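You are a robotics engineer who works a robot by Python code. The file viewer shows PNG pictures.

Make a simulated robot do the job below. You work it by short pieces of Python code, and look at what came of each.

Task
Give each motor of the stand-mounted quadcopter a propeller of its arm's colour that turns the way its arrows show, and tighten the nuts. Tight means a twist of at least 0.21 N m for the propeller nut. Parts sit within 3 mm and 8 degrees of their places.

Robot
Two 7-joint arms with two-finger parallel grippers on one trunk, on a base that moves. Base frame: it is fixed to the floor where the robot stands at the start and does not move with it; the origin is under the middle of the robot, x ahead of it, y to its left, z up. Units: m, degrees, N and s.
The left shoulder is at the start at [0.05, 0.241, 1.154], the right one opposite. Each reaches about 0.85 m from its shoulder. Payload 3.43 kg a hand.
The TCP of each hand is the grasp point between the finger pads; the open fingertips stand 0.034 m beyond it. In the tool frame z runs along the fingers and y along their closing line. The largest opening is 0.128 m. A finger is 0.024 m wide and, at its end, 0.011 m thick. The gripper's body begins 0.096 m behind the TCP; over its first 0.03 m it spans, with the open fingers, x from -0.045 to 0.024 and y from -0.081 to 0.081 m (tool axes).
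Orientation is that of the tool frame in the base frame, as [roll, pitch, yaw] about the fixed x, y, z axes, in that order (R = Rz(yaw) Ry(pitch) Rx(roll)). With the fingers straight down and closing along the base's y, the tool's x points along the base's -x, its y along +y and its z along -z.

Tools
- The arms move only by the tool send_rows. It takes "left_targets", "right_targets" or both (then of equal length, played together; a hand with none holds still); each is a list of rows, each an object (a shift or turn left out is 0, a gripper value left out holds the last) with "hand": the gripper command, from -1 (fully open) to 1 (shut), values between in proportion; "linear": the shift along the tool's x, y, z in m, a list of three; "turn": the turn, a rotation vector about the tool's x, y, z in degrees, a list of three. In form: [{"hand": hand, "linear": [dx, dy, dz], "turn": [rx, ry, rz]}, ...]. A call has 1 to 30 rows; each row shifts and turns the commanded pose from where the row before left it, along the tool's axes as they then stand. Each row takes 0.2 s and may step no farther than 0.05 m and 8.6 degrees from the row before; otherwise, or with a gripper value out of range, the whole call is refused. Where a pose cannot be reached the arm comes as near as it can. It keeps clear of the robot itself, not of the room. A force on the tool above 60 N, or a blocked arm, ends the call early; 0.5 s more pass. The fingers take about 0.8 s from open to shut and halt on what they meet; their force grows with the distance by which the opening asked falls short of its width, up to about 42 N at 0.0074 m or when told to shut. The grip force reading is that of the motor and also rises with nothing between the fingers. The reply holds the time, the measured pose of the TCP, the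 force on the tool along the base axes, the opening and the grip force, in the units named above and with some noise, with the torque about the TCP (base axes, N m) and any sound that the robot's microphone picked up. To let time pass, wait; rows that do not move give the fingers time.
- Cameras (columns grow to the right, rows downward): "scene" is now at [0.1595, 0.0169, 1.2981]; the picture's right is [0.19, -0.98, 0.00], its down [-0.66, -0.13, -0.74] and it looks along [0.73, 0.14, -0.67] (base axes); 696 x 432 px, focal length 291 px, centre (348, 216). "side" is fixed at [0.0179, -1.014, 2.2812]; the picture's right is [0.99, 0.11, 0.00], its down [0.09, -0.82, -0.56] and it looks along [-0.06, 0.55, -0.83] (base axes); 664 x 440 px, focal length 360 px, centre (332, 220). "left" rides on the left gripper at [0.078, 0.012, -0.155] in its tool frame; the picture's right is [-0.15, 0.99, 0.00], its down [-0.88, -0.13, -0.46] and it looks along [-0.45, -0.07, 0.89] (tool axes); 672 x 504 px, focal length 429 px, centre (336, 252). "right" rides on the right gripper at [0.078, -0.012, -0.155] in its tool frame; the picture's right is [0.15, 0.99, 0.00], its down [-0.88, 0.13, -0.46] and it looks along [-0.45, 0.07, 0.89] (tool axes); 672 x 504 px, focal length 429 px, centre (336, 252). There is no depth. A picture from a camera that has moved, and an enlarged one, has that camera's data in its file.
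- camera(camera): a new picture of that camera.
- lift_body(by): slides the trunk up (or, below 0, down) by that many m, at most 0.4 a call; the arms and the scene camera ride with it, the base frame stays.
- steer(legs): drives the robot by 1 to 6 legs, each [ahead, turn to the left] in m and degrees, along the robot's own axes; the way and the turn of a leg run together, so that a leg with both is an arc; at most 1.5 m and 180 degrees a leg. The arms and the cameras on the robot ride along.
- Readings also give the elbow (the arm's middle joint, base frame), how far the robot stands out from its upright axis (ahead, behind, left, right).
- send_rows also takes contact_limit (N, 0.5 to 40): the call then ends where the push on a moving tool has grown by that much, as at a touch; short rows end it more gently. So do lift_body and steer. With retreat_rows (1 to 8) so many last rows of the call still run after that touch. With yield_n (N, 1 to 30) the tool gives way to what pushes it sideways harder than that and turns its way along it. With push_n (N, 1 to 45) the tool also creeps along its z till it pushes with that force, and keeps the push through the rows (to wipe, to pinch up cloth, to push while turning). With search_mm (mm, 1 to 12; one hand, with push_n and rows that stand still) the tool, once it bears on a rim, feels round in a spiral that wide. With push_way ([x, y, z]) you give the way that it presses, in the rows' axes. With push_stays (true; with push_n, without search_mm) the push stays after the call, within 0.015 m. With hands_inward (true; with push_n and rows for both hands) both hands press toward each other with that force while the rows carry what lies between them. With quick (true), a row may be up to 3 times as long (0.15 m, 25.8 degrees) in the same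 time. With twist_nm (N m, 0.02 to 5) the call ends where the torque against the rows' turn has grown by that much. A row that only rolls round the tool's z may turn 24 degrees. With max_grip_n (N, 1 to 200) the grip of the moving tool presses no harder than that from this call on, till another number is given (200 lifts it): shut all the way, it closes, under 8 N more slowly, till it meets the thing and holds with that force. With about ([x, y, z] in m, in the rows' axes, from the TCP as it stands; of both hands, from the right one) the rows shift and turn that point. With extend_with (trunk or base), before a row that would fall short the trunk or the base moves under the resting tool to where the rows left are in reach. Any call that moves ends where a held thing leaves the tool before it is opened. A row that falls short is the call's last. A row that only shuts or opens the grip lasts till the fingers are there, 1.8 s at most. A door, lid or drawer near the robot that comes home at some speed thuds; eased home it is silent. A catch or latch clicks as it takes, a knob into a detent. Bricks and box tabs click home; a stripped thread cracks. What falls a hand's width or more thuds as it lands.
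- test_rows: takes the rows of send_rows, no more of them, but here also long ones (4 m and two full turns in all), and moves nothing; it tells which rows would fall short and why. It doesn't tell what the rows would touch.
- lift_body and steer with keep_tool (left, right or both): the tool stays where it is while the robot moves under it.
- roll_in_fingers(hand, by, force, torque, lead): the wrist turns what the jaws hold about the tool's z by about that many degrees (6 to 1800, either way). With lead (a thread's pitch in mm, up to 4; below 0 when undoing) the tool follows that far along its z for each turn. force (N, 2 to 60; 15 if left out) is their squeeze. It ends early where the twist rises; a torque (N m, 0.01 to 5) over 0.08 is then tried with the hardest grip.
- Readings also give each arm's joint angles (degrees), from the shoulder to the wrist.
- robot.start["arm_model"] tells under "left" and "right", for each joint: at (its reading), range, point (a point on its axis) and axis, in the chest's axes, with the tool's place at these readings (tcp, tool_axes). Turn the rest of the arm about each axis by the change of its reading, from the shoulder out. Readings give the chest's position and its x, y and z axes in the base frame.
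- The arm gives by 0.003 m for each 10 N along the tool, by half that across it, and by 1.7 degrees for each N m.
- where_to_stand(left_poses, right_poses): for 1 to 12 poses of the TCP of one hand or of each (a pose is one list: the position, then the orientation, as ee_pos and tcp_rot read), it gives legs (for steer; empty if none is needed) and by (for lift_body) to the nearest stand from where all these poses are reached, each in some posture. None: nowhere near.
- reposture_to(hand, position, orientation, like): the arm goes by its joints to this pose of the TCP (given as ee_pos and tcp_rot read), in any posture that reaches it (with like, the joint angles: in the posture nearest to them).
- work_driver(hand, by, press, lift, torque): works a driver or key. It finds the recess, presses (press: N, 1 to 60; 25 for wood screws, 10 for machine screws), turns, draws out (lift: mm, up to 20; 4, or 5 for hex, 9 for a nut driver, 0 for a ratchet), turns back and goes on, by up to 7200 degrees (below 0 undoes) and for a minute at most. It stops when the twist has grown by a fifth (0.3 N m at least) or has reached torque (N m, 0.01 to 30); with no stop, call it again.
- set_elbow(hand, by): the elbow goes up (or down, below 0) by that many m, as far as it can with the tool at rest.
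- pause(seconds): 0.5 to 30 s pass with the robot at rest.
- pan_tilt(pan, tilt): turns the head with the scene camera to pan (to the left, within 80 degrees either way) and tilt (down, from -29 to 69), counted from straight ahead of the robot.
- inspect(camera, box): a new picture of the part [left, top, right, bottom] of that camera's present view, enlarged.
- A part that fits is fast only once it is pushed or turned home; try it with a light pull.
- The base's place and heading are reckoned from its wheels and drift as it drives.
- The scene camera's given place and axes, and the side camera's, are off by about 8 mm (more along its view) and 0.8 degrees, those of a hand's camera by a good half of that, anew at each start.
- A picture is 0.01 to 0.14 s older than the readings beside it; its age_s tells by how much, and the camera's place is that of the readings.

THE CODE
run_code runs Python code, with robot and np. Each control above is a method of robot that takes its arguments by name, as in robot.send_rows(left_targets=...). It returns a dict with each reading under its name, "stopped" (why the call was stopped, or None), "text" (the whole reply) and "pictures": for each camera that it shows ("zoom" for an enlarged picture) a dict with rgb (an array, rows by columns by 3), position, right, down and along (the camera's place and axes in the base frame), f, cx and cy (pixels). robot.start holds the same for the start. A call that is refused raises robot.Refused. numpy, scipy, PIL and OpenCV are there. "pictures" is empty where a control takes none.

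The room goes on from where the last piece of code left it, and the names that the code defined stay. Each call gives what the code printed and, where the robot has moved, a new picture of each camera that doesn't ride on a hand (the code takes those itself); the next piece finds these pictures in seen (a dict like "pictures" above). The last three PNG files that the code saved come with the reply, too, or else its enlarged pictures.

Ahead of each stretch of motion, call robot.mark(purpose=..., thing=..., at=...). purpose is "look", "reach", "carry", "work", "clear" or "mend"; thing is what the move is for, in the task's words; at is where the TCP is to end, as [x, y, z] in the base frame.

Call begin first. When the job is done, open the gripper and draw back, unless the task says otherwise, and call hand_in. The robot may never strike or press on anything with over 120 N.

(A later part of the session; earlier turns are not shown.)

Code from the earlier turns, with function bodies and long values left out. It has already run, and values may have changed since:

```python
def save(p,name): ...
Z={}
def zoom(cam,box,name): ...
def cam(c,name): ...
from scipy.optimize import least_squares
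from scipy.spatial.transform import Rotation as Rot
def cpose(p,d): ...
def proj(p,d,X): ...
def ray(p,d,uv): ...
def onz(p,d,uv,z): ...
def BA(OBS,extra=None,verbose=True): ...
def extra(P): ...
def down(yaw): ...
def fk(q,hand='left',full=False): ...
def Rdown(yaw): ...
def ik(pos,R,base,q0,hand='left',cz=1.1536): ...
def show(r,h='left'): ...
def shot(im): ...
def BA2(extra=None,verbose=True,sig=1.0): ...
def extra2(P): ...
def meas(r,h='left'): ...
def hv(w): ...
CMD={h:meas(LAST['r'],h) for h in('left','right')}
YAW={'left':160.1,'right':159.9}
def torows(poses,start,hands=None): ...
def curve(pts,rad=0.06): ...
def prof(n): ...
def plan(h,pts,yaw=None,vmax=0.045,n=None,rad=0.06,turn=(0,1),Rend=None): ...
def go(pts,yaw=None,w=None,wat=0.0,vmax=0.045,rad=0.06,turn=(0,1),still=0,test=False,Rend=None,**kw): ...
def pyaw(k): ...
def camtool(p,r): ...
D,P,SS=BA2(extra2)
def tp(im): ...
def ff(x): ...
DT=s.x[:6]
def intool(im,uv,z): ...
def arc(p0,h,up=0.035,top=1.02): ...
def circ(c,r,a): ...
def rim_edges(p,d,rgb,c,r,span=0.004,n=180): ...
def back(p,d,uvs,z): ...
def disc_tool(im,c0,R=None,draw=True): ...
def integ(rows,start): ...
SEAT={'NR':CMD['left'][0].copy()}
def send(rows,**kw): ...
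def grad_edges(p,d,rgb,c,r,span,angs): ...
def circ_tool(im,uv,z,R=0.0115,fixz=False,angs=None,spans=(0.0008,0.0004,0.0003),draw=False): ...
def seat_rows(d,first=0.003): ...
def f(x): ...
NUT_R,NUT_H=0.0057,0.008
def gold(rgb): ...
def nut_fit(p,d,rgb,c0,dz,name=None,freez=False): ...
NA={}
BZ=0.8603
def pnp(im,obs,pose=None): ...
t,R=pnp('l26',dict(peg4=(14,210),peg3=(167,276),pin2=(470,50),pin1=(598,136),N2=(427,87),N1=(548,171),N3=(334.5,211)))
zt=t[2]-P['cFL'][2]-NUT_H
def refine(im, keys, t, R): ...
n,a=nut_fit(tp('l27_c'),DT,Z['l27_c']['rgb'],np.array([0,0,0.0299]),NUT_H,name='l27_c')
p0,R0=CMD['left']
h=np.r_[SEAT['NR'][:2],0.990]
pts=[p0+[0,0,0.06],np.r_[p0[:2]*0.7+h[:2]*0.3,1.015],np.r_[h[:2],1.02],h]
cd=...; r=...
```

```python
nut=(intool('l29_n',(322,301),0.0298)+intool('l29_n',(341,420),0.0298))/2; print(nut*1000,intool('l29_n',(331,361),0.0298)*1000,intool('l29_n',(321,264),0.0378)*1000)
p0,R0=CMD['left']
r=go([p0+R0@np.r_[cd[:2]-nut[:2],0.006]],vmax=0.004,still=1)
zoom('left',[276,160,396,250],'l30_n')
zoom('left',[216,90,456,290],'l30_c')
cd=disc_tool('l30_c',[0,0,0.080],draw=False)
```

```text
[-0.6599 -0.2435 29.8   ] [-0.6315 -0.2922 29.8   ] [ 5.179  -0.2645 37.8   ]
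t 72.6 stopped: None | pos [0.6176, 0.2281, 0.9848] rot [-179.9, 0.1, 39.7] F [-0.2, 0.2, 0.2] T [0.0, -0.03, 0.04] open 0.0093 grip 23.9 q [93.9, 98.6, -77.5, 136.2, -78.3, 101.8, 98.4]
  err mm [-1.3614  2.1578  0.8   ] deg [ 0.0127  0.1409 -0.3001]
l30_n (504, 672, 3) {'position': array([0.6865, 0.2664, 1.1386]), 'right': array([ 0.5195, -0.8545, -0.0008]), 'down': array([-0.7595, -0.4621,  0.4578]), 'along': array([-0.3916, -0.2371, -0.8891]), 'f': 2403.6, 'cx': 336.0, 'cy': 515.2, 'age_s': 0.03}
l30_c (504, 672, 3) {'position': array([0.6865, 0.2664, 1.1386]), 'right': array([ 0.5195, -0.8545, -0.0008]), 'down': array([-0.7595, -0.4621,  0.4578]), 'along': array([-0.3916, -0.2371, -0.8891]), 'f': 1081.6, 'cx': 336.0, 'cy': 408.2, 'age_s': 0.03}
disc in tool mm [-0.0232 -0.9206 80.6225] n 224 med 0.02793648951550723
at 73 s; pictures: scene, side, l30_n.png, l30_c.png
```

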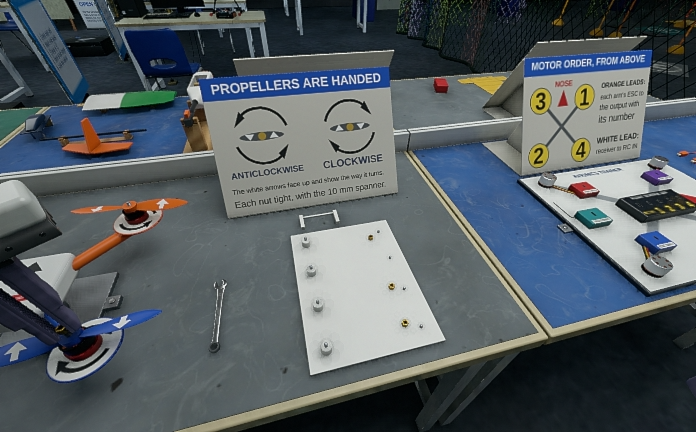

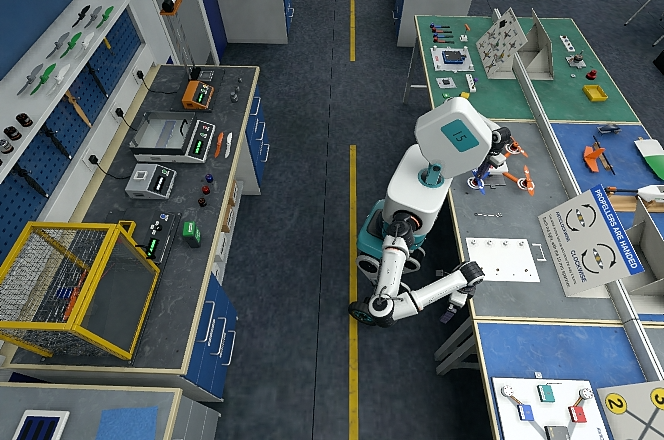

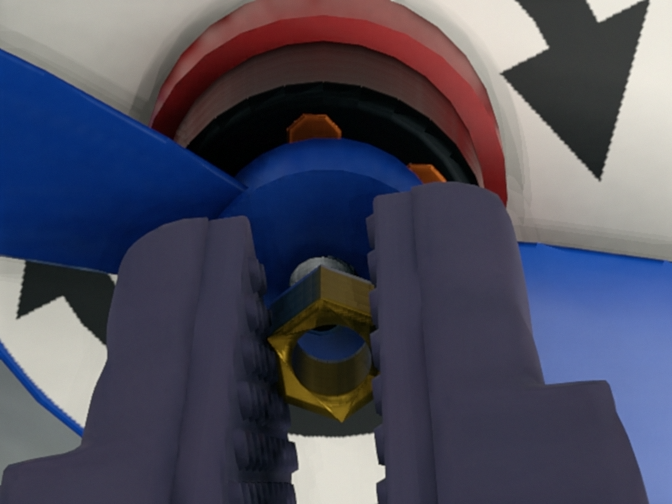

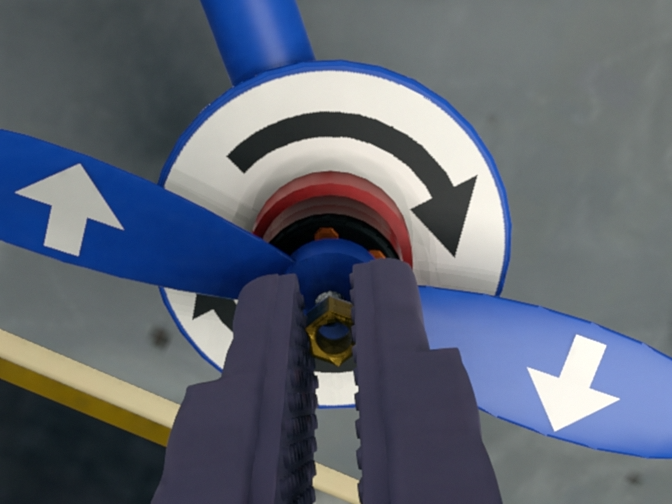

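```python
rows=[{'linear':[0.0005,-0.0005,0.001]}]+[{'linear':[0,0,0.001]}]*5
r=send(rows,contact_limit=3)
zoom('left',[276,160,396,250],'l31_n')
zoom('left',[216,90,456,290],'l31_c')
cd=disc_tool('l31_c',[0,0,0.077],draw=False)
zoom('scene',[35,305,115,365],'s31')
```

```text
t 74.2 stopped: stopped in row 6 (left hand): the force on the tool changed by as much as was asked; the commanded pose now lies on the row's line, as far along as the tool got | pos [0.6182, 0.2275, 0.9797] rot [-179.8, 0.2, 39.7] F [-2.0, 1.0, 1.3] T [0.04, 0.07, 0.03] open 0.0093 grip 24.6 q [93.4, 98.9, -78.0, 136.3, -78.8, 101.1, 98.1]
l31_n (504, 672, 3) {'position': array([0.686 , 0.2679, 1.1349]), 'right': array([ 0.5192, -0.8546, -0.0033]), 'down': array([-0.7582, -0.4623,  0.4597]), 'along': array([-0.3944, -0.2362, -0.888 ]), 'f': 2403.6, 'cx': 336.0, 'cy': 515.2, 'age_s': 0.024}
l31_c (504, 672, 3) {'position': array([0.686 , 0.2679, 1.1349]), 'right': array([ 0.5192, -0.8546, -0.0033]), 'down': array([-0.7582, -0.4623,  0.4597]), 'along': array([-0.3944, -0.2362, -0.888 ]), 'f': 1081.6, 'cx': 336.0, 'cy': 408.2, 'age_s': 0.024}
disc in tool mm [-0.2498  0.0597 76.7235] n 221 med 0.028216509464495942
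s31 (432, 696, 3) {'position': array([ 0.3962, -0.0809,  1.2976]), 'right': array([-0.1607, -0.987 ,  0.    ]), 'down': array([-0.6653,  0.1084, -0.7387]), 'along': array([ 0.7291, -0.1187, -0.6741]), 'f': 2092.0, 'cx': 2313.6, 'cy': -640.8, 'age_s': 0.033}
at 74 s; pictures: scene, side, l31_n.png, l31_c.png, s31.png
```

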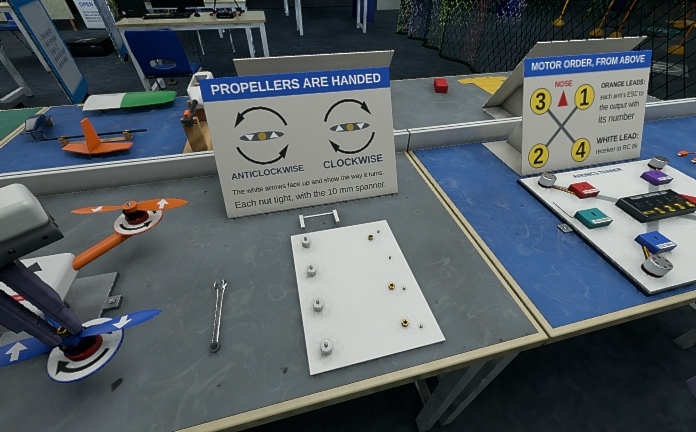

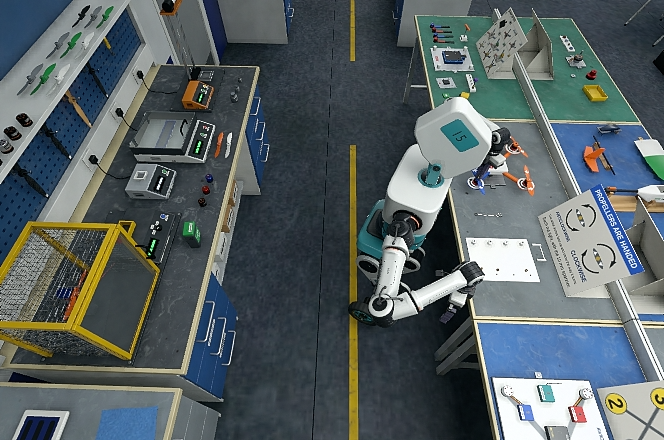

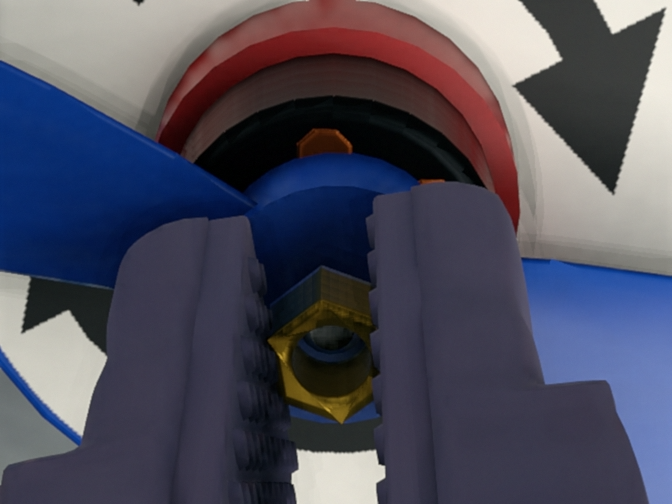

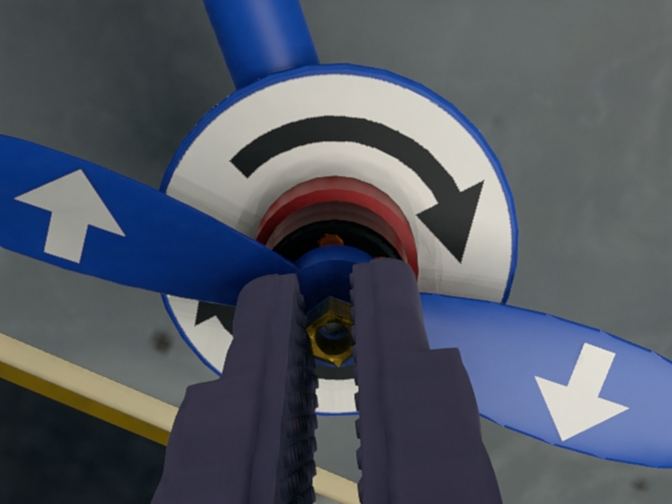

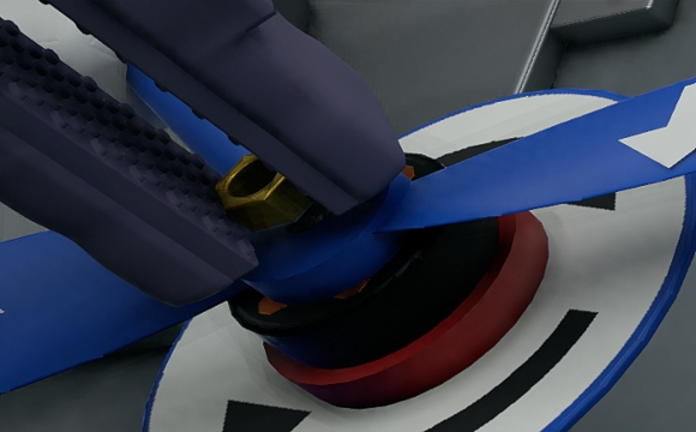

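```python
robot.mark(purpose='work',thing='propeller nut',at=CMD['left'][0].tolist())
rows=[{'turn':[0,0,a]} for a in [12]+[24]*9+[12]]
r=send(rows,push_n=4,twist_nm=0.15,about=[-0.0005,-0.0001,0.034]); print(r['text'].split('left_ee_pos')[0], r['text'].split('right_elbow')[1][:260])
YAW['left']=400-240
zoom('left',[276,160,396,250],'l32_n')
zoom('left',[216,90,456,290],'l32_c')
cd=disc_tool('l32_c',[0,0,0.076],draw=False)
zoom('scene',[35,305,115,365],'s32')
```

```text
t 77.4 stopped: None | pos [0.6187, 0.2288, 0.9788] rot [-179.8, 0.1, 159.7] F [-2.2, 0.8, 2.9] T [-0.02, 0.06, 0.03] open 0.0093 grip 24.0 q [84.7, 99.7, -70.2, 136.6, -78.6, 99.2, -142.3]
clock: 77.4
 : [0.1508, -0.5921, 1.1748]
left joints allow a turn about the tool's z of: [30.0, -310.0]
trunk travel left (down, up): [-0.324, 0.077]
robot x, y, heading: [0.2392, -0.0397, -19.7]
stands out: [0.354, 0.28, 0.614, 0.609]
chest position: [0.2404, -0.0424, 1.1
l32_n (504, 672, 3) {'position': array([0.5496, 0.2656, 1.1336]), 'right': array([ 0.4803,  0.8771, -0.0016]), 'down': array([ 0.7809, -0.4268,  0.4561]), 'along': array([ 0.3993, -0.2202, -0.8899]), 'f': 2403.6, 'cx': 336.0, 'cy': 515.2, 'age_s': 0.03}
l32_c (504, 672, 3) {'position': array([0.5496, 0.2656, 1.1336]), 'right': array([ 0.4803,  0.8771, -0.0016]), 'down': array([ 0.7809, -0.4268,  0.4561]), 'along': array([ 0.3993, -0.2202, -0.8899]), 'f': 1081.6, 'cx': 336.0, 'cy': 408.2, 'age_s': 0.03}
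disc in tool mm [-0.1618 -0.1234 75.5234] n 219 med 0.04605001805870618
s32 (432, 696, 3) {'position': array([ 0.3962, -0.0809,  1.2976]), 'right': array([-0.1608, -0.987 ,  0.    ]), 'down': array([-0.6653,  0.1084, -0.7387]), 'along': array([ 0.729 , -0.1187, -0.6741]), 'f': 2092.0, 'cx': 2313.6, 'cy': -640.8, 'age_s': 0.04}
at 77 s; pictures: scene, side, l32_n.png, l32_c.png, s32.png
```

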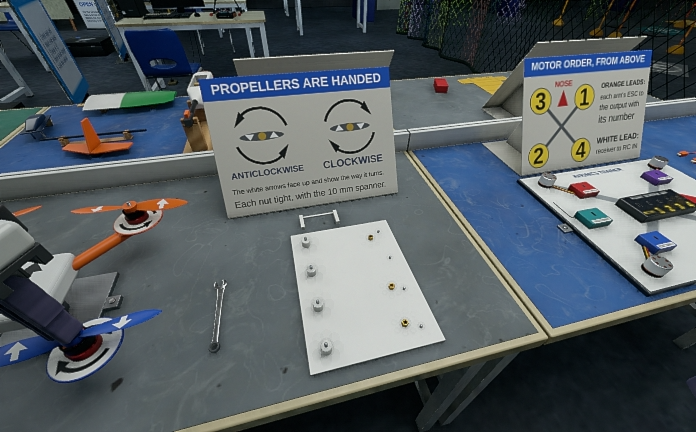

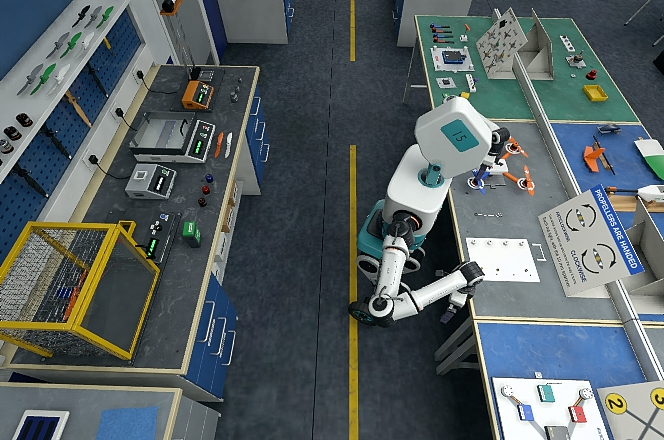

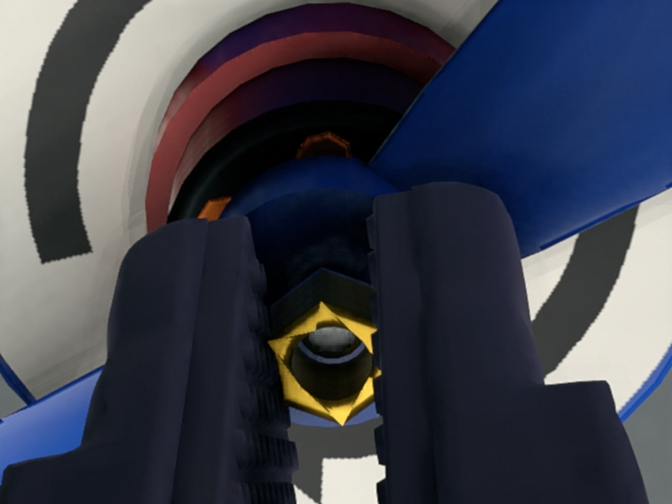

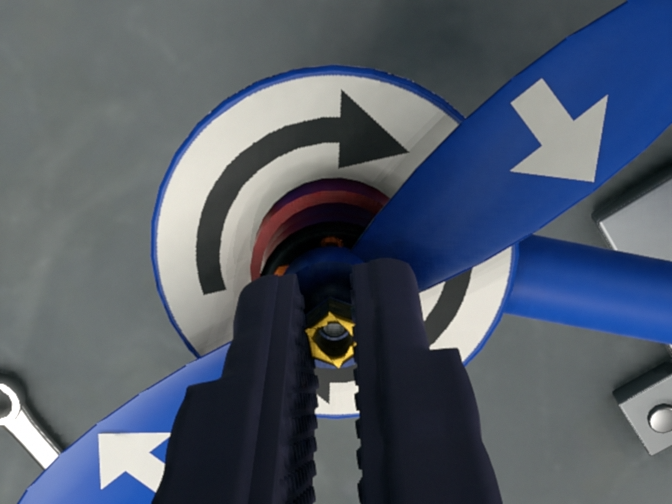

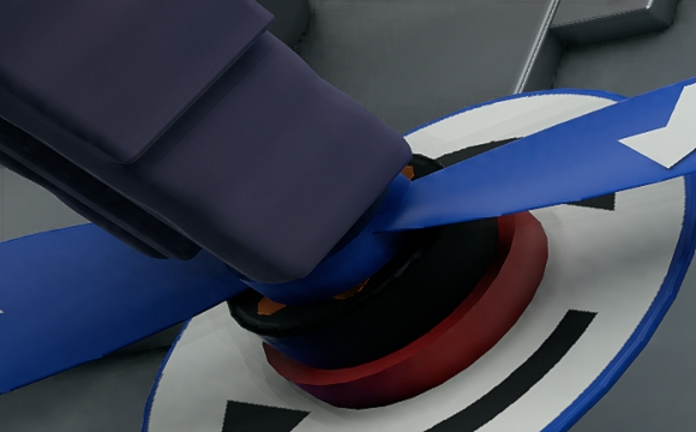

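```python
r=robot.roll_in_fingers(hand='left',by=1800,force=15,torque=0.07,lead=1.0); show(r); print(r['text'])
zoom('left',[276,160,396,250],'l33_n')
zoom('left',[216,90,456,290],'l33_c')
cd=disc_tool('l33_c',[0,0,0.072],draw=False)
zoom('scene',[35,305,115,365],'s33')
```

```text
t 141.3 stopped: None | pos [0.618, 0.2276, 0.976] rot [179.8, 0.2, 148.9] F [-0.6, 0.1, 0.6] T [-0.03, -0.03, 0.02] open 0.0164 grip 0.1 q [45.5, 106.4, -37.3, 137.0, -75.6, 88.0, -155.4]
clock: 141.3
left_ee_pos: [0.618, 0.2276, 0.976]
left_tcp_rot: [179.8, 0.2, 148.9]
left_wrist_force: [-0.6, 0.1, 0.6]
left_mean force: [-0.03, 0.11, 0.03]
left_wrist_torque: [-0.03, -0.03, 0.02]
left_opening: 0.0164
left_grip_force: 0.1
left_joint angles: [45.5, 106.4, -37.3, 137.0, -75.6, 88.0, -155.4]
left_elbow: [0.4338, 0.4629, 1.2195]
right_ee_pos: [0.4095, -0.4712, 1.03]
right_tcp_rot: [179.8, 0.0, 159.9]
right_wrist_force: [-0.7, -1.0, 0.6]
right_mean force: [0.03, -0.17, 0.0]
right_wrist_torque: [0.01, -0.01, 0.04]
right_opening: 0.1279
right_grip_force: 0.0
right_joint angles: [111.6, 83.3, -87.7, 129.1, -72.5, 106.5, -131.4]
right_elbow: [0.1508, -0.5921, 1.1748]
trunk travel left (down, up): [-0.324, 0.077]
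robot x, y, heading: [0.2392, -0.0397, -19.7]
stands out: [0.354, 0.28, 0.612, 0.609]
chest position: [0.2407, -0.0424, 1.1538]
chest axes: [[0.94, -0.3412, 0.0], [0.3412, 0.94, 0.0], [0.0, 0.0, 1.0]]
head pan, tilt: [10.7, 42.4]
fingers rolled: 1090.0
strokes: 7
l33_n (504, 672, 3) {'position': array([0.5568, 0.2773, 1.1284]), 'right': array([0.6365, 0.7712, 0.0025]), 'down': array([ 0.6856, -0.5672,  0.4563]), 'along': array([ 0.3533, -0.2888, -0.8899]), 'f': 2403.6, 'cx': 336.0, 'cy': 515.2, 'age_s': 0.043}
l33_c (504, 672, 3) {'position': array([0.5568, 0.2773, 1.1284]), 'right': array([0.6365, 0.7712, 0.0025]), 'down': array([ 0.6856, -0.5672,  0.4563]), 'along': array([ 0.3533, -0.2888, -0.8899]), 'f': 1081.6, 'cx': 336.0, 'cy': 408.2, 'age_s': 0.043}
disc in tool mm [-0.0283 -0.4275 72.2182] n 230 med 0.03185498306594592
s33 (432, 696, 3) {'position': array([ 0.3966, -0.0809,  1.2976]), 'right': array([-0.1608, -0.987 ,  0.    ]), 'down': array([-0.6656,  0.1084, -0.7384]), 'along': array([ 0.7288, -0.1187, -0.6743]), 'f': 2092.0, 'cx': 2313.6, 'cy': -640.8, 'age_s': 0.019}
at 141 s; pictures: scene, side, l33_n.png, l33_c.png, s33.png
```

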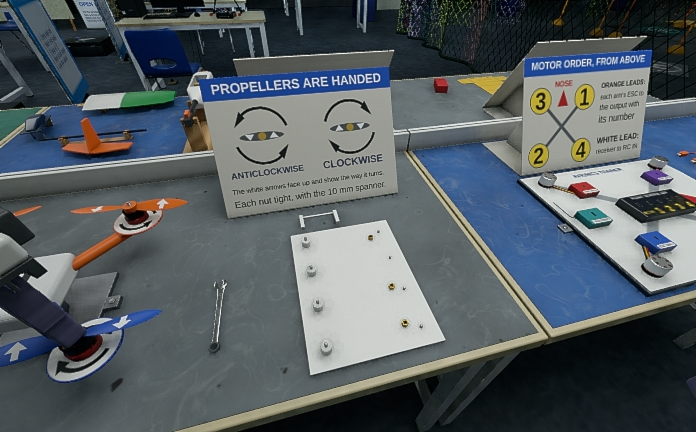

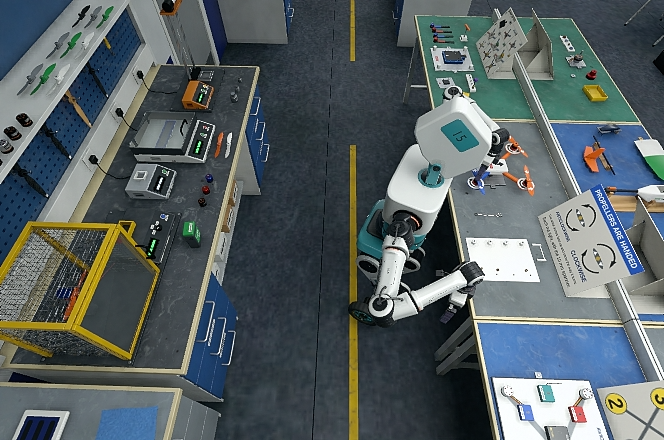

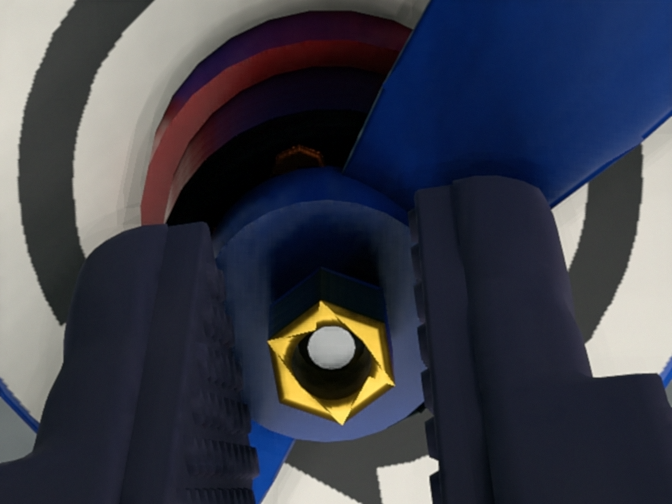

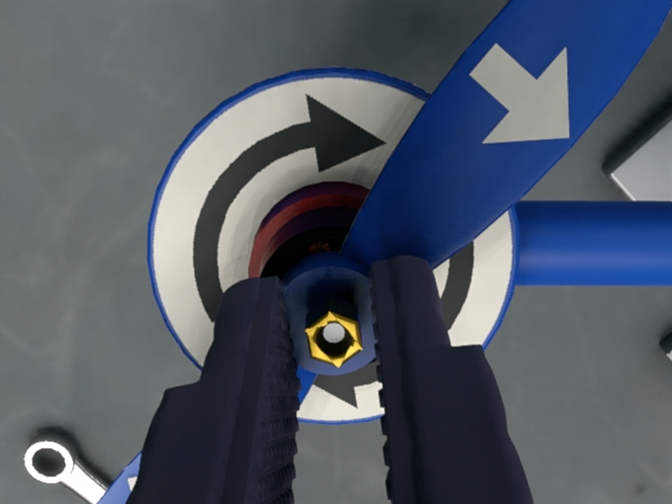

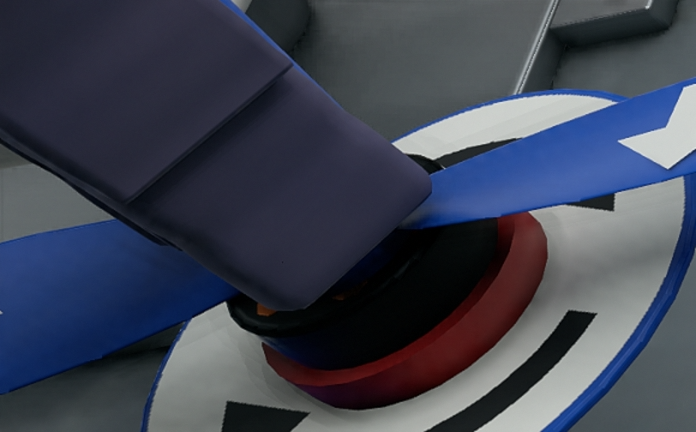

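```python
print({k:v for k,v in r.items() if k not in('text','pictures') and not k.startswith(('left','right'))})
def z_on_axis(im,uv,xy):
    c,v=ray(tp(im),DT,np.array(uv)+0.5); t=((xy-c[:2])@v[:2])/(v[:2]@v[:2]); return (c+t*v)*1000
c7=circ_tool('l7_c',(331,250),0.027); t7=circ_tool('l7_c',(330,287),0.020,R=0.002,fixz=True,spans=(0.0003,0.0002))
print('bare: tip',z_on_axis('l7_c',proj(tp('l7_c'),DT,t7)-0.5,np.array([0.00026,-0.00019])),'hub',z_on_axis('l7_c',proj(tp('l7_c'),DT,c7)-0.5,np.array([0.00026,-0.00019])),'disc 61.18')
t33=circ_tool('l33_n',(332,347),0.032,R=0.002,fixz=True,spans=(0.0003,0.0002))
print('now: tip',z_on_axis('l33_n',proj(tp('l33_n'),DT,t33)-0.5,cd[:2]),'nut top',z_on_axis('l33_n',(331.5,363),cd[:2]),'disc',cd[2])
h33=circ_tool('l33_n',(325,320),0.038,angs=np.r_[-45:30:3,150:215:3],draw=True,spans=(0.0006,0.0003))
```

```text
{'stopped': None, 'clock': 141.3, 'trunk travel left (down, up)': [-0.324, 0.077], 'robot x, y, heading': [0.2392, -0.0397, -19.7], 'stands out': [0.354, 0.28, 0.612, 0.609], 'chest position': [0.2407, -0.0424, 1.1538], 'chest axes': [[0.94, -0.3412, 0.0], [0.3412, 0.94, 0.0], [0.0, 0.0, 1.0]], 'head pan, tilt': [10.7, 42.4], 'fingers rolled': 1090.0, 'strokes': 7}
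l7_c circle in tool mm [ 0.3412 -0.1652 26.9956] n 118 med 0.022
l7_c circle in tool mm [ 0.2518 -0.2663 20.    ] n 120 med 0.016
bare: tip [ 0.2713 -0.2633 19.9558] hub [ 0.2581 -0.1779 27.1913] disc 61.18
l33_n circle in tool mm [-0.2975 -0.2375 32.    ] n 120 med 0.026
now: tip [-0.0627 -0.2017 31.4366] nut top [-0.0683 -0.1642 28.0263] disc 0.07221820678152033
l33_n circle in tool mm [-0.6353 -0.7564 38.3909] n 47 med 0.014
at 141 s; pictures: l33_n_fit.png
```

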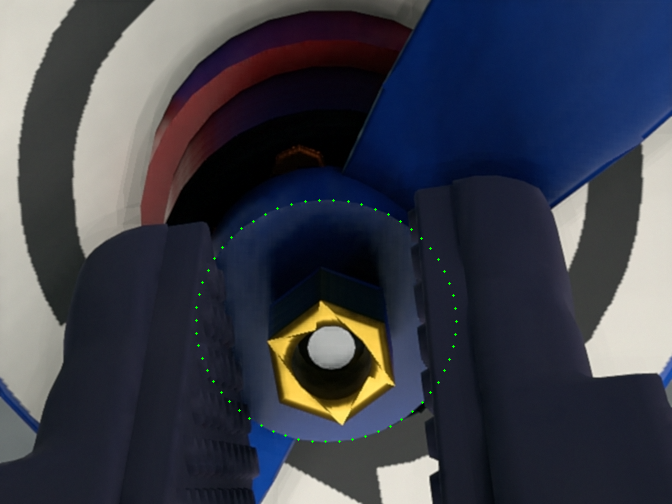

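```python
r=robot.roll_in_fingers(hand='left',by=1000,force=15,torque=0.07,lead=1.0); show(r)
def extra_txt(r): print({k:v for k,v in r.items() if k not in('text','pictures','chest axes','chest position','stands out','head pan, tilt','trunk travel left (down, up)','robot x, y, heading') and not k.startswith(('left','right'))})
extra_txt(r); print(r['text'][:200])
zoom('left',[276,160,396,250],'l34_n')
zoom('left',[216,90,456,290],'l34_c')
cd=disc_tool('l34_c',[0,0,0.071],draw=False)
zoom('scene',[35,305,115,365],'s34')
```

```text
t 181.3 stopped: the twist at the wrist rose to the torque asked for | pos [0.6184, 0.2267, 0.9742] rot [-179.3, 0.0, -63.8] F [-0.3, 0.2, -0.8] T [0.01, 0.0, 0.01] open 0.0165 grip 0.0 q [32.8, 113.3, -29.1, 137.5, -73.1, 79.5, -10.0]
{'stopped': 'the twist at the wrist rose to the torque asked for', 'clock': 181.3, 'fingers rolled': 430.0, 'strokes': 5}
clock: 181.3
left_ee_pos: [0.6184, 0.2267, 0.9742]
left_tcp_rot: [-179.3, 0.0, -63.8]
left_wrist_force: [-0.3, 0.2, -0.8]
left_mean force: [-0.08, 0.01, -0.05]
left_wrist_torque: [0.01, 0.0, 0.01]
lef
l34_n (504, 672, 3) {'position': array([0.6399, 0.153 , 1.1286]), 'right': array([-0.9518, -0.3063, -0.0096]), 'down': array([-0.2768,  0.8458,  0.456 ]), 'along': array([-0.1316,  0.4367, -0.8899]), 'f': 2403.6, 'cx': 336.0, 'cy': 515.2, 'age_s': 0.02}
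l34_c (504, 672, 3) {'position': array([0.6399, 0.153 , 1.1286]), 'right': array([-0.9518, -0.3063, -0.0096]), 'down': array([-0.2768,  0.8458,  0.456 ]), 'along': array([-0.1316,  0.4367, -0.8899]), 'f': 1081.6, 'cx': 336.0, 'cy': 408.2, 'age_s': 0.02}
disc in tool mm [-0.3327  0.4495 70.4859] n 206 med 0.050629691347496564
s34 (432, 696, 3) {'position': array([ 0.3966, -0.0809,  1.2976]), 'right': array([-0.1608, -0.987 ,  0.    ]), 'down': array([-0.6656,  0.1084, -0.7384]), 'along': array([ 0.7288, -0.1187, -0.6743]), 'f': 2092.0, 'cx': 2313.6, 'cy': -640.8, 'age_s': 0.03}
at 181 s; pictures: scene, side, l34_n.png, l34_c.png, s34.png
```

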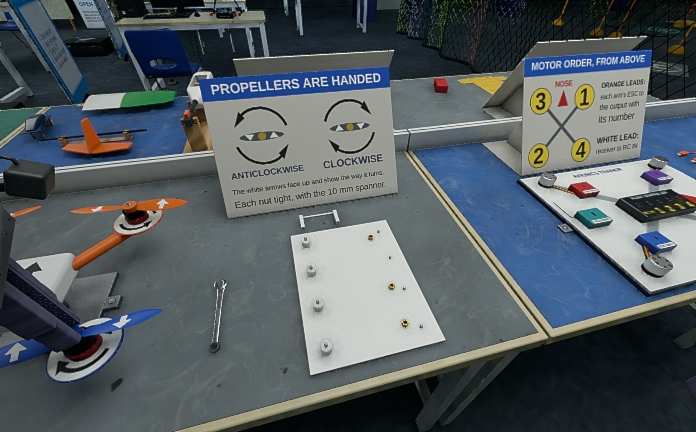

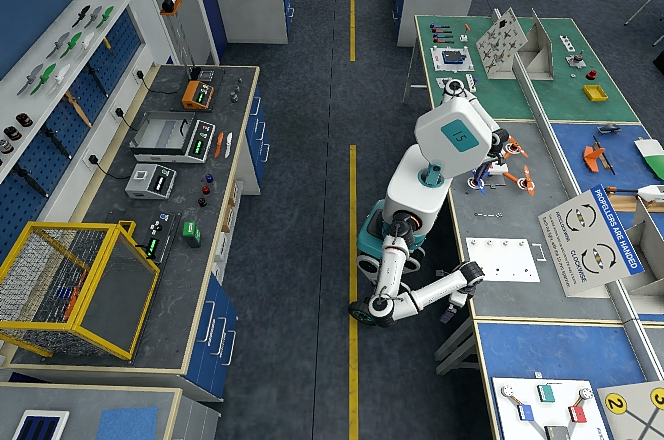

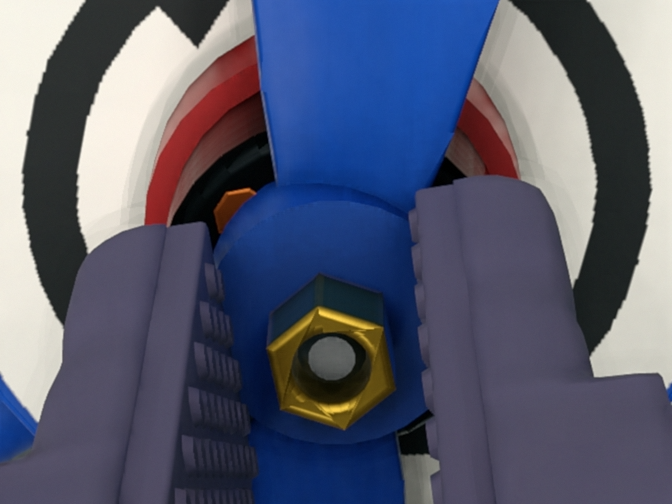

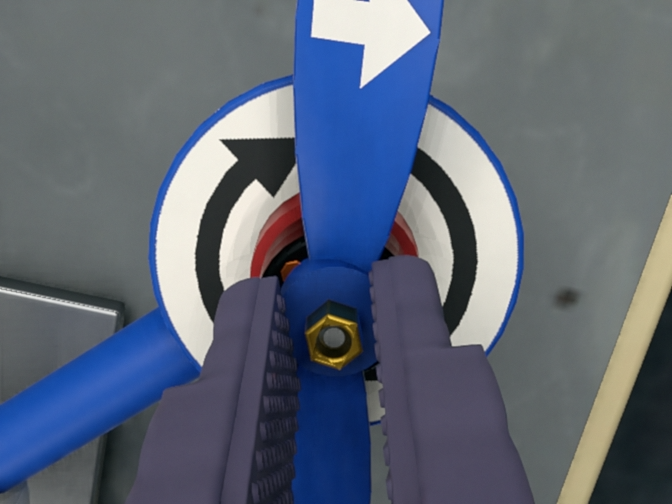

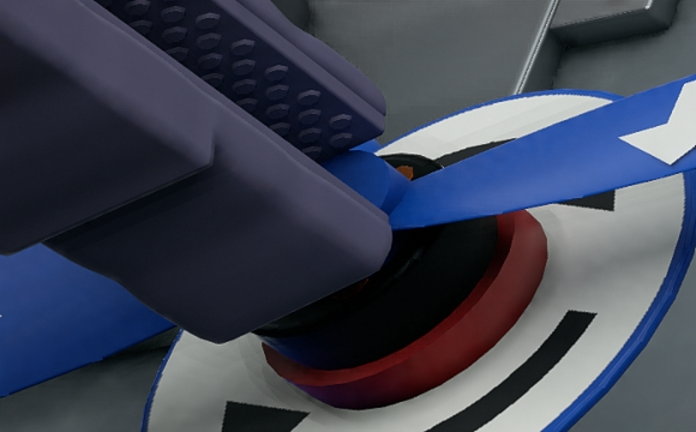

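```python
def sync(r):
    CMD['left']=meas(r); y=r['left_tcp_rot'][2]; YAW['left']=y+360*np.round((YAW['left']-y)/360)
YAW['left']=296; sync(r); print(YAW)
p0,R0=CMD['left']
NUTV={'NR':YAW['left']}
robot.mark(purpose='reach',thing='propeller nut',at=[*P['N2'][:2].tolist(),BZ+0.001])
yaw=240+NA['N2'][1]; tgt=np.r_[P['N2'][:2],BZ+0.015]
r=go([p0+[0,0,0.04],np.r_[0.675,-0.08,0.99],tgt+[0,0,0.04],tgt],yaw,w=0.022,wat=0.3,rad=0.06,turn=(0.1,0.9),still=1)
zoom('left',[276,160,396,250],'l35_c')
cam('left','l35')
print(refine('l35',['peg4','peg3','pin1','pin2','pin3','pin4','N1','N2','N4'],CMD['left'][0]-[0,0,0.003],CMD['left'][1]))
```

```text
{'left': np.float64(296.2), 'right': 159.9}
t 184.2 stopped: None | pos [0.6736, -0.0719, 0.9863] rot [-179.9, -0.1, -89.2] F [-0.2, 0.2, 0.8] T [0.01, 0.03, 0.02] open 0.0224 grip 0.1 q [-65.8, 146.9, 74.0, 107.8, -71.6, 81.9, 1.2]
  err mm [-20.462  139.1108 111.    ] deg [-0.1096 -0.0899 12.8808]
l35_c (504, 672, 3) {'position': array([ 0.6626, -0.1508,  1.1418]), 'right': array([-0.9908,  0.1352, -0.0024]), 'down': array([0.1193, 0.8822, 0.4553]), 'along': array([ 0.0637,  0.4508, -0.8903]), 'f': 2403.6, 'cx': 336.0, 'cy': 515.2, 'age_s': 0.015}
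l35 {'position': array([ 0.6626, -0.1508,  1.1418]), 'right': array([-0.9908,  0.1352, -0.0024]), 'down': array([0.1193, 0.8822, 0.4553]), 'along': array([ 0.0637,  0.4508, -0.8903]), 'f': 429.2, 'cx': 336.0, 'cy': 252.0, 'age_s': 0.015}
{'peg4': (234.9, 481.7), 'peg3': (335.6, 448.2), 'pin1': (481.3, 94.7), 'pin2': (331.9, 165.6), 'pin3': (201.8, 227.3), 'pin4': (87.3, 281.5), 'N1': (476.9, 156.1), 'N2': (335.5, 212.5), 'N4': (131.9, 305.4)}
at 184 s; pictures: scene, side, l35_c.png, l35.png
```

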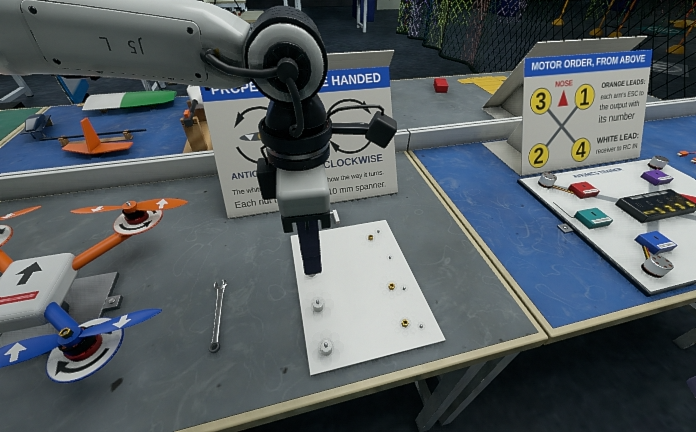

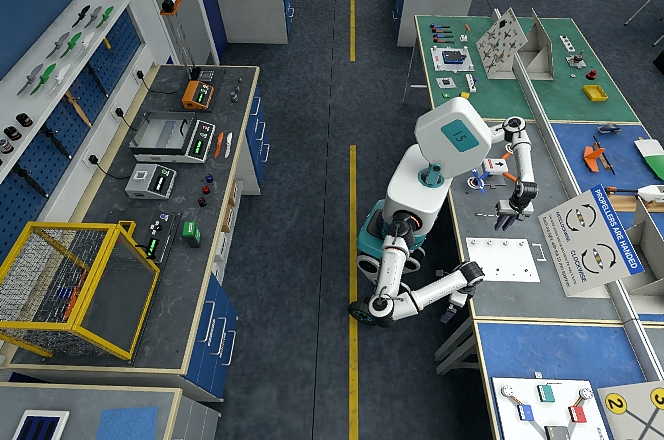

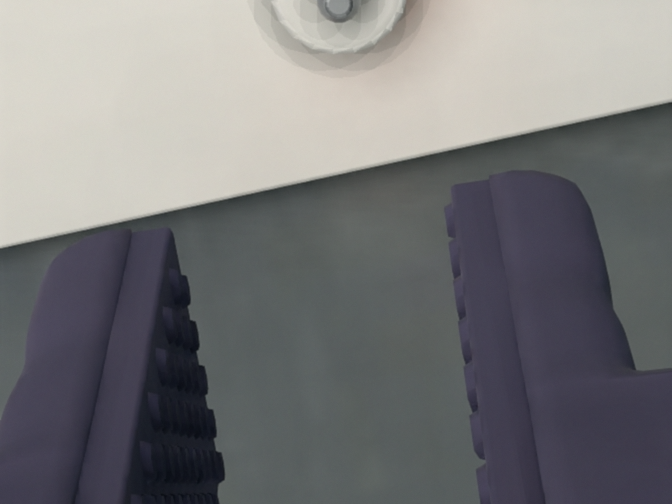

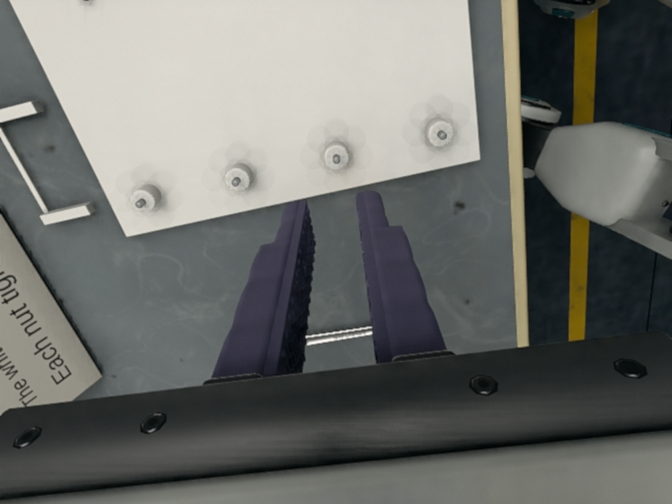

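```python
print(r['text'][:420])
BASE=(0.2405,-0.0428,-19.95); Rb=Rot.from_euler('z',BASE[2],degrees=True).as_matrix(); tb=np.array([BASE[0],BASE[1],1.1535])
def fkw(q):
    p,R,pts=fk(q,'left',True); return Rb@p+tb,Rb@R,pts@Rb.T+tb
q0=np.array(r['left_joint angles']); print(fkw(q0)[0])
for z in (0.95,1.0):
  for el in (1.17,):
    qt,e,elb=ik([0.694,-0.2,z],Rdown(258),BASE,np.array([100,20,-100,90,-85,80,-10.])); print('target',qt.round(),elb)
    for u in np.linspace(0,1,11):
        p,R,pts=fkw(q0+(qt-q0)*u); print(round(u,1),'tip',p+R[:,2]*0.034,'z axis',R[:,2].round(2),'elbow',pts[3])
```

```text
clock: 184.2
left_ee_pos: [0.6736, -0.0719, 0.9863]
left_tcp_rot: [-179.9, -0.1, -89.2]
left_wrist_force: [-0.2, 0.2, 0.8]
left_wrist_torque: [0.01, 0.03, 0.02]
left_opening: 0.0224
left_grip_force: 0.1
left_joint angles: [-65.8, 146.9, 74.0, 107.8, -71.6, 81.9, 1.2]
left_elbow: [0.6588, 0.2227, 1.2576]
left hand out of reach, approached as far as the arm can: row 10 (row 10: joint 1, 2 at its end (1 is at the should
[ 0.6732 -0.0726  0.9878]
target [ 103.   10. -102.   81.  -76.   83.  -14.] [0.6656 0.0975 1.2186]
0.0 tip [ 0.6733 -0.0726  0.9538] z axis [ 0. -0. -1.] elbow [0.6559 0.2258 1.2592]
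0.1 tip [0.7698 0.0493 0.9932] z axis [ 0.13  0.04 -0.99] elbow [0.6089 0.3081 1.2926]
0.2 tip [0.806  0.1672 1.0132] z axis [ 0.16  0.01 -0.99] elbow [0.5539 0.3802 1.2841]
0.3 tip [0.8038 0.2425 0.9913] z axis [ 0.14 -0.12 -0.98] elbow [0.5104 0.4308 1.2373]
0.4 tip [0.7921 0.2491 0.9391] z axis [ 0.09 -0.31 -0.95] elbow [0.4939 0.4512 1.1674]
0.5 tip [0.7838 0.1859 0.8888] z axis [-0.01 -0.5  -0.87] elbow [0.5103 0.438  1.0969]
0.6 tip [0.7723 0.0766 0.8662] z axis [-0.14 -0.61 -0.78] elbow [0.554  0.3938 1.0485]
0.7 tip [ 0.746  -0.0416  0.873 ] z axis [-0.29 -0.6  -0.75] elbow [0.6097 0.3267 1.0379]
0.8 tip [ 0.7075 -0.1351  0.8904] z axis [-0.36 -0.46 -0.81] elbow [0.6577 0.2478 1.0695]
0.9 tip [ 0.6807 -0.1873  0.9019] z axis [-0.28 -0.24 -0.93] elbow [0.6799 0.1684 1.1354]
1.0 tip [ 0.694  -0.2     0.9159] z axis [-0. -0. -1.] elbow [0.6656 0.0975 1.2185]
target [ 109.   10. -102.   79.  -69.   85.  -16.] [0.6561 0.0978 1.2525]
0.0 tip [ 0.6733 -0.0726  0.9538] z axis [ 0. -0. -1.] elbow [0.6559 0.2258 1.2592]
0.1 tip [0.7694 0.0493 0.9979] z axis [ 0.12  0.04 -0.99] elbow [0.6074 0.3089 1.2945]
0.2 tip [0.8044 0.1656 1.022 ] z axis [ 0.16 -0.01 -0.99] elbow [0.5509 0.3816 1.2859]
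0.3 tip [0.8025 0.2378 1.0037] z axis [ 0.14 -0.15 -0.98] elbow [0.5076 0.4321 1.2378]
0.4 tip [0.793  0.2407 0.9567] z axis [ 0.09 -0.36 -0.93] elbow [0.4934 0.4515 1.1671]
0.5 tip [0.7875 0.1746 0.9139] z axis [-0.01 -0.55 -0.83] elbow [0.5136 0.4365 1.0979]
0.6 tip [0.7773 0.0647 0.9003] z axis [-0.15 -0.66 -0.74] elbow [0.5612 0.3903 1.054 ]
0.7 tip [ 0.7499 -0.0515  0.9145] z axis [-0.31 -0.63 -0.71] elbow [0.6186 0.322  1.051 ]
0.8 tip [ 0.7096 -0.1416  0.9361] z axis [-0.38 -0.48 -0.79] elbow [0.6645 0.2432 1.0916]
0.9 tip [ 0.6816 -0.1903  0.9494] z axis [-0.29 -0.25 -0.92] elbow [0.6802 0.1656 1.1652]
1.0 tip [ 0.694  -0.2     0.9659] z axis [ 0. -0. -1.] elbow [0.6561 0.0978 1.2524]
at 184 s; pictures: none, as the robot has not moved
```

```python
def ik_el(pos,R,elz,q0):
    pl=Rb.T@(np.array(pos)-tb); Rl=Rb.T@R
    def f(q):
        p,Rr,pts=fk(q,'left',True)
        return np.r_[(p-pl)*1000,Rot.from_matrix(Rr@Rl.T).as_rotvec()*300,(pts[3][2]+tb[2]-elz)*300]
    s=least_squares(f,q0); return s.x,np.linalg.norm(s.fun)
pa=fkw(q0)[0]
for pos in [(0.70,0.0,1.06),(0.70,0.08,1.05),(0.70,0.14,1.04),(0.70,0.2,1.03)]:
  for elz in (1.2,1.26,1.32):
    qt,e=ik_el(pos,Rdown(268),elz,np.array([100,50,-100,110,-80,90,-10.]))
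    T=[]
    for u in np.linspace(0,1,21):
        p,R,pts=fkw(q0+(qt-q0)*u); T.append(np.r_[p+R[:,2]*0.034,np.linalg.norm(p-(pa+(np.array(pos)-pa)*np.clip((p-pa)@(np.array(pos)-pa)/np.sum((np.array(pos)-pa)**2),0,1))),np.degrees(np.arccos(min(1,-R[2,2])))])
    T=np.array(T); m=T[:,1]>0.08
    print(pos,elz,qt.round(),round(e,1),'min z over drone',T[m,2].min().round(3),'max x',T[:,0].max().round(3),'max y',T[:,1].max().round(3),'dev',T[:,3].max().round(3),'tilt',T[:,4].max().round())
```

```text
(0.7, 0.0, 1.06) 1.2 [100.  45. -76. 107. -76. 108.  -7.] 0.0 min z over drone 0.97 max x 0.779 max y 0.255 dev 0.263 tilt 21.0
(0.7, 0.0, 1.06) 1.26 [118.  45. -99. 107. -68.  95. -11.] 0.0 min z over drone 0.974 max x 0.779 max y 0.245 dev 0.255 tilt 27.0
(0.7, 0.0, 1.06) 1.32 [ 135.   41. -121.  107.  -58.   83.  -17.] 0.0 min z over drone 0.977 max x 0.779 max y 0.229 dev 0.241 tilt 35.0
(0.7, 0.08, 1.05) 1.2 [105.  60. -82. 114. -74. 106. -16.] 0.0 min z over drone 0.979 max x 0.773 max y 0.266 dev 0.19 tilt 15.0
(0.7, 0.08, 1.05) 1.26 [ 129.   59. -112.  114.  -67.   93.  -20.] 0.0 min z over drone 0.975 max x 0.775 max y 0.26 dev 0.187 tilt 22.0
(0.7, 0.08, 1.05) 1.32 [ 148.   51. -137.  114.  -58.   81.  -26.] 0.0 min z over drone 0.971 max x 0.775 max y 0.243 dev 0.174 tilt 31.0
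(0.7, 0.14, 1.04) 1.2 [114.  71. -93. 117. -74. 104. -25.] 0.0 min z over drone 0.98 max x 0.772 max y 0.289 dev 0.151 tilt 18.0
(0.7, 0.14, 1.04) 1.26 [ 146.   66. -132.  117.  -67.   92.  -29.] 0.0 min z over drone 0.967 max x 0.776 max y 0.284 dev 0.15 tilt 20.0
(0.7, 0.14, 1.04) 1.32 [ 162.   56. -154.  117.  -59.   80.  -35.] 0.0 min z over drone 0.959 max x 0.775 max y 0.26 dev 0.13 tilt 29.0
(0.7, 0.2, 1.03) 1.2 [ 140.   80. -123.  118.  -75.  102.  -35.] 0.0 min z over drone 0.969 max x 0.778 max y 0.33 dev 0.136 tilt 21.0
(0.7, 0.2, 1.03) 1.26 [ 171.   70. -160.  118.  -68.   90.  -40.] 0.0 min z over drone 0.952 max x 0.779 max y 0.314 dev 0.12 tilt 21.0
(0.7, 0.2, 1.03) 1.32 [ 177.   58. -174.  118.  -60.   78.  -45.] 0.0 min z over drone 0.942 max x 0.776 max y 0.278 dev 0.09 tilt 28.0
at 184 s; pictures: none, as the robot has not moved
```

```python
pos=[0.70,0.09,1.06]
qt,e=ik_el(pos,Rdown(268),1.205,np.array([100,50,-100,110,-80,90,-10.])); print(qt.round())
robot.mark(purpose='mend',thing='arm posture, on the way to the propeller nut',at=pos)
r=robot.reposture_to(hand='left',position=pos,orientation=[180.,0.,-92.],like=[float(v) for v in qt]); show(r); extra_txt(r)
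YAW['left']=268; sync(r)
yaw=240+NA['N2'][1]; tgt=np.r_[P['N2'][:2],BZ+0.015]
go([np.r_[0.695,-0.17,0.96],tgt+[0,0,0.03],tgt],yaw,test=True)
```

```text
[107.  62. -83. 114. -73. 107. -17.]
t 190.4 stopped: None | pos [0.6997, 0.0897, 1.0609] rot [180.0, -0.1, -91.8] F [0.3, 0.4, -0.8] T [-0.01, -0.03, 0.01] open 0.0224 grip 0.0 q [102.2, 61.7, -78.2, 114.3, -74.9, 107.9, -16.2]
{'stopped': None, 'clock': 190.4}
12 every row is in reach
at 190 s; pictures: scene, side
```

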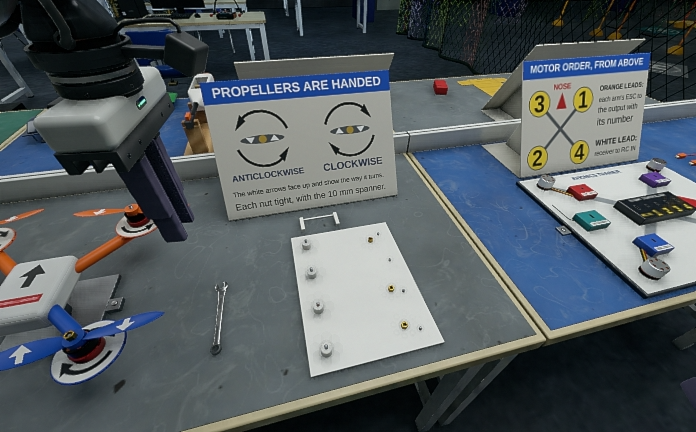

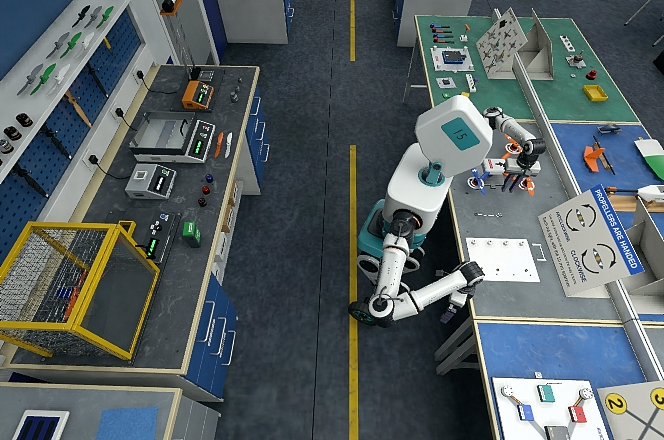

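```python
cam('left','l36'); POSE36=CMD['left']
zoom('left',[226,70,446,235],'l36_sp')
_go=go
def go(pts,yaw=None,**kw):
    if not kw.get('test'):
        poses,y=plan('left',pts,yaw,kw.get('vmax',0.045),rad=kw.get('rad',0.06),turn=kw.get('turn',(0,1)),Rend=kw.get('Rend'))
        if len(poses)>3:
            if len(poses)>30: poses=poses[1::2]+[poses[-1]]
            txt=robot.test_rows(left_targets=torows(poses,CMD['left']))['text']
            if 'every row is in reach' not in txt: raise RuntimeError(txt)
    return _go(pts,yaw,**kw)
robot.mark(purpose='reach',thing='propeller nut',at=[*P['N2'][:2].tolist(),BZ+0.001])
r=go([np.r_[0.695,-0.17,0.96],tgt+[0,0,0.03],tgt],yaw,still=1)
zoom('left',[276,160,396,250],'l37_c')
cam('left','l37')
print(refine('l37',['peg4','peg3','pin1','pin2','pin3','pin4','N1','N2','N4'],CMD['left'][0]-[0,0,0.003],CMD['left'][1]))
```

```text
l36 {'position': array([0.6858, 0.0127, 1.2144]), 'right': array([-0.9845,  0.1752, -0.0008]), 'down': array([0.1555, 0.876 , 0.4565]), 'along': array([ 0.0807,  0.4493, -0.8898]), 'f': 429.2, 'cx': 336.0, 'cy': 252.0, 'age_s': 0.017}
l36_sp (504, 672, 3) {'position': array([0.6858, 0.0127, 1.2144]), 'right': array([-0.9845,  0.1752, -0.0008]), 'down': array([0.1555, 0.876 , 0.4565]), 'along': array([ 0.0807,  0.4493, -0.8898]), 'f': 1311.1, 'cx': 336.0, 'cy': 555.9, 'age_s': 0.017}
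t 193.1 stopped: None | pos [0.6936, -0.2101, 0.8732] rot [179.6, 0.4, -102.2] F [0.3, -0.5, 1.1] T [0.01, 0.0, 0.0] open 0.0224 grip 0.1 q [85.9, 8.7, -91.9, 77.7, -93.2, 87.0, -13.2]
  err mm [-0.462   0.9108 -2.1   ] deg [ 0.4752  0.3069 -0.1179]
l37_c (504, 672, 3) {'position': array([ 0.6667, -0.2838,  1.0282]), 'right': array([-0.935 ,  0.3544,  0.0054]), 'down': array([0.3171, 0.8294, 0.4599]), 'along': array([ 0.1585,  0.4318, -0.888 ]), 'f': 2403.6, 'cx': 336.0, 'cy': 515.2, 'age_s': 0.042}
l37 {'position': array([ 0.6667, -0.2838,  1.0282]), 'right': array([-0.935 ,  0.3544,  0.0054]), 'down': array([0.3171, 0.8294, 0.4599]), 'along': array([ 0.1585,  0.4318, -0.888 ]), 'f': 429.2, 'cx': 336.0, 'cy': 252.0, 'age_s': 0.042}
{'peg4': (234.9, 481.7), 'peg3': (335.6, 448.2), 'pin1': (481.3, 94.7), 'pin2': (331.9, 165.6), 'pin3': (201.8, 227.3), 'pin4': (87.3, 281.5), 'N1': (476.9, 156.1), 'N2': (335.5, 212.5), 'N4': (131.9, 305.4)}
at 193 s; pictures: scene, side, l36_sp.png, l37_c.png, l37.png
```

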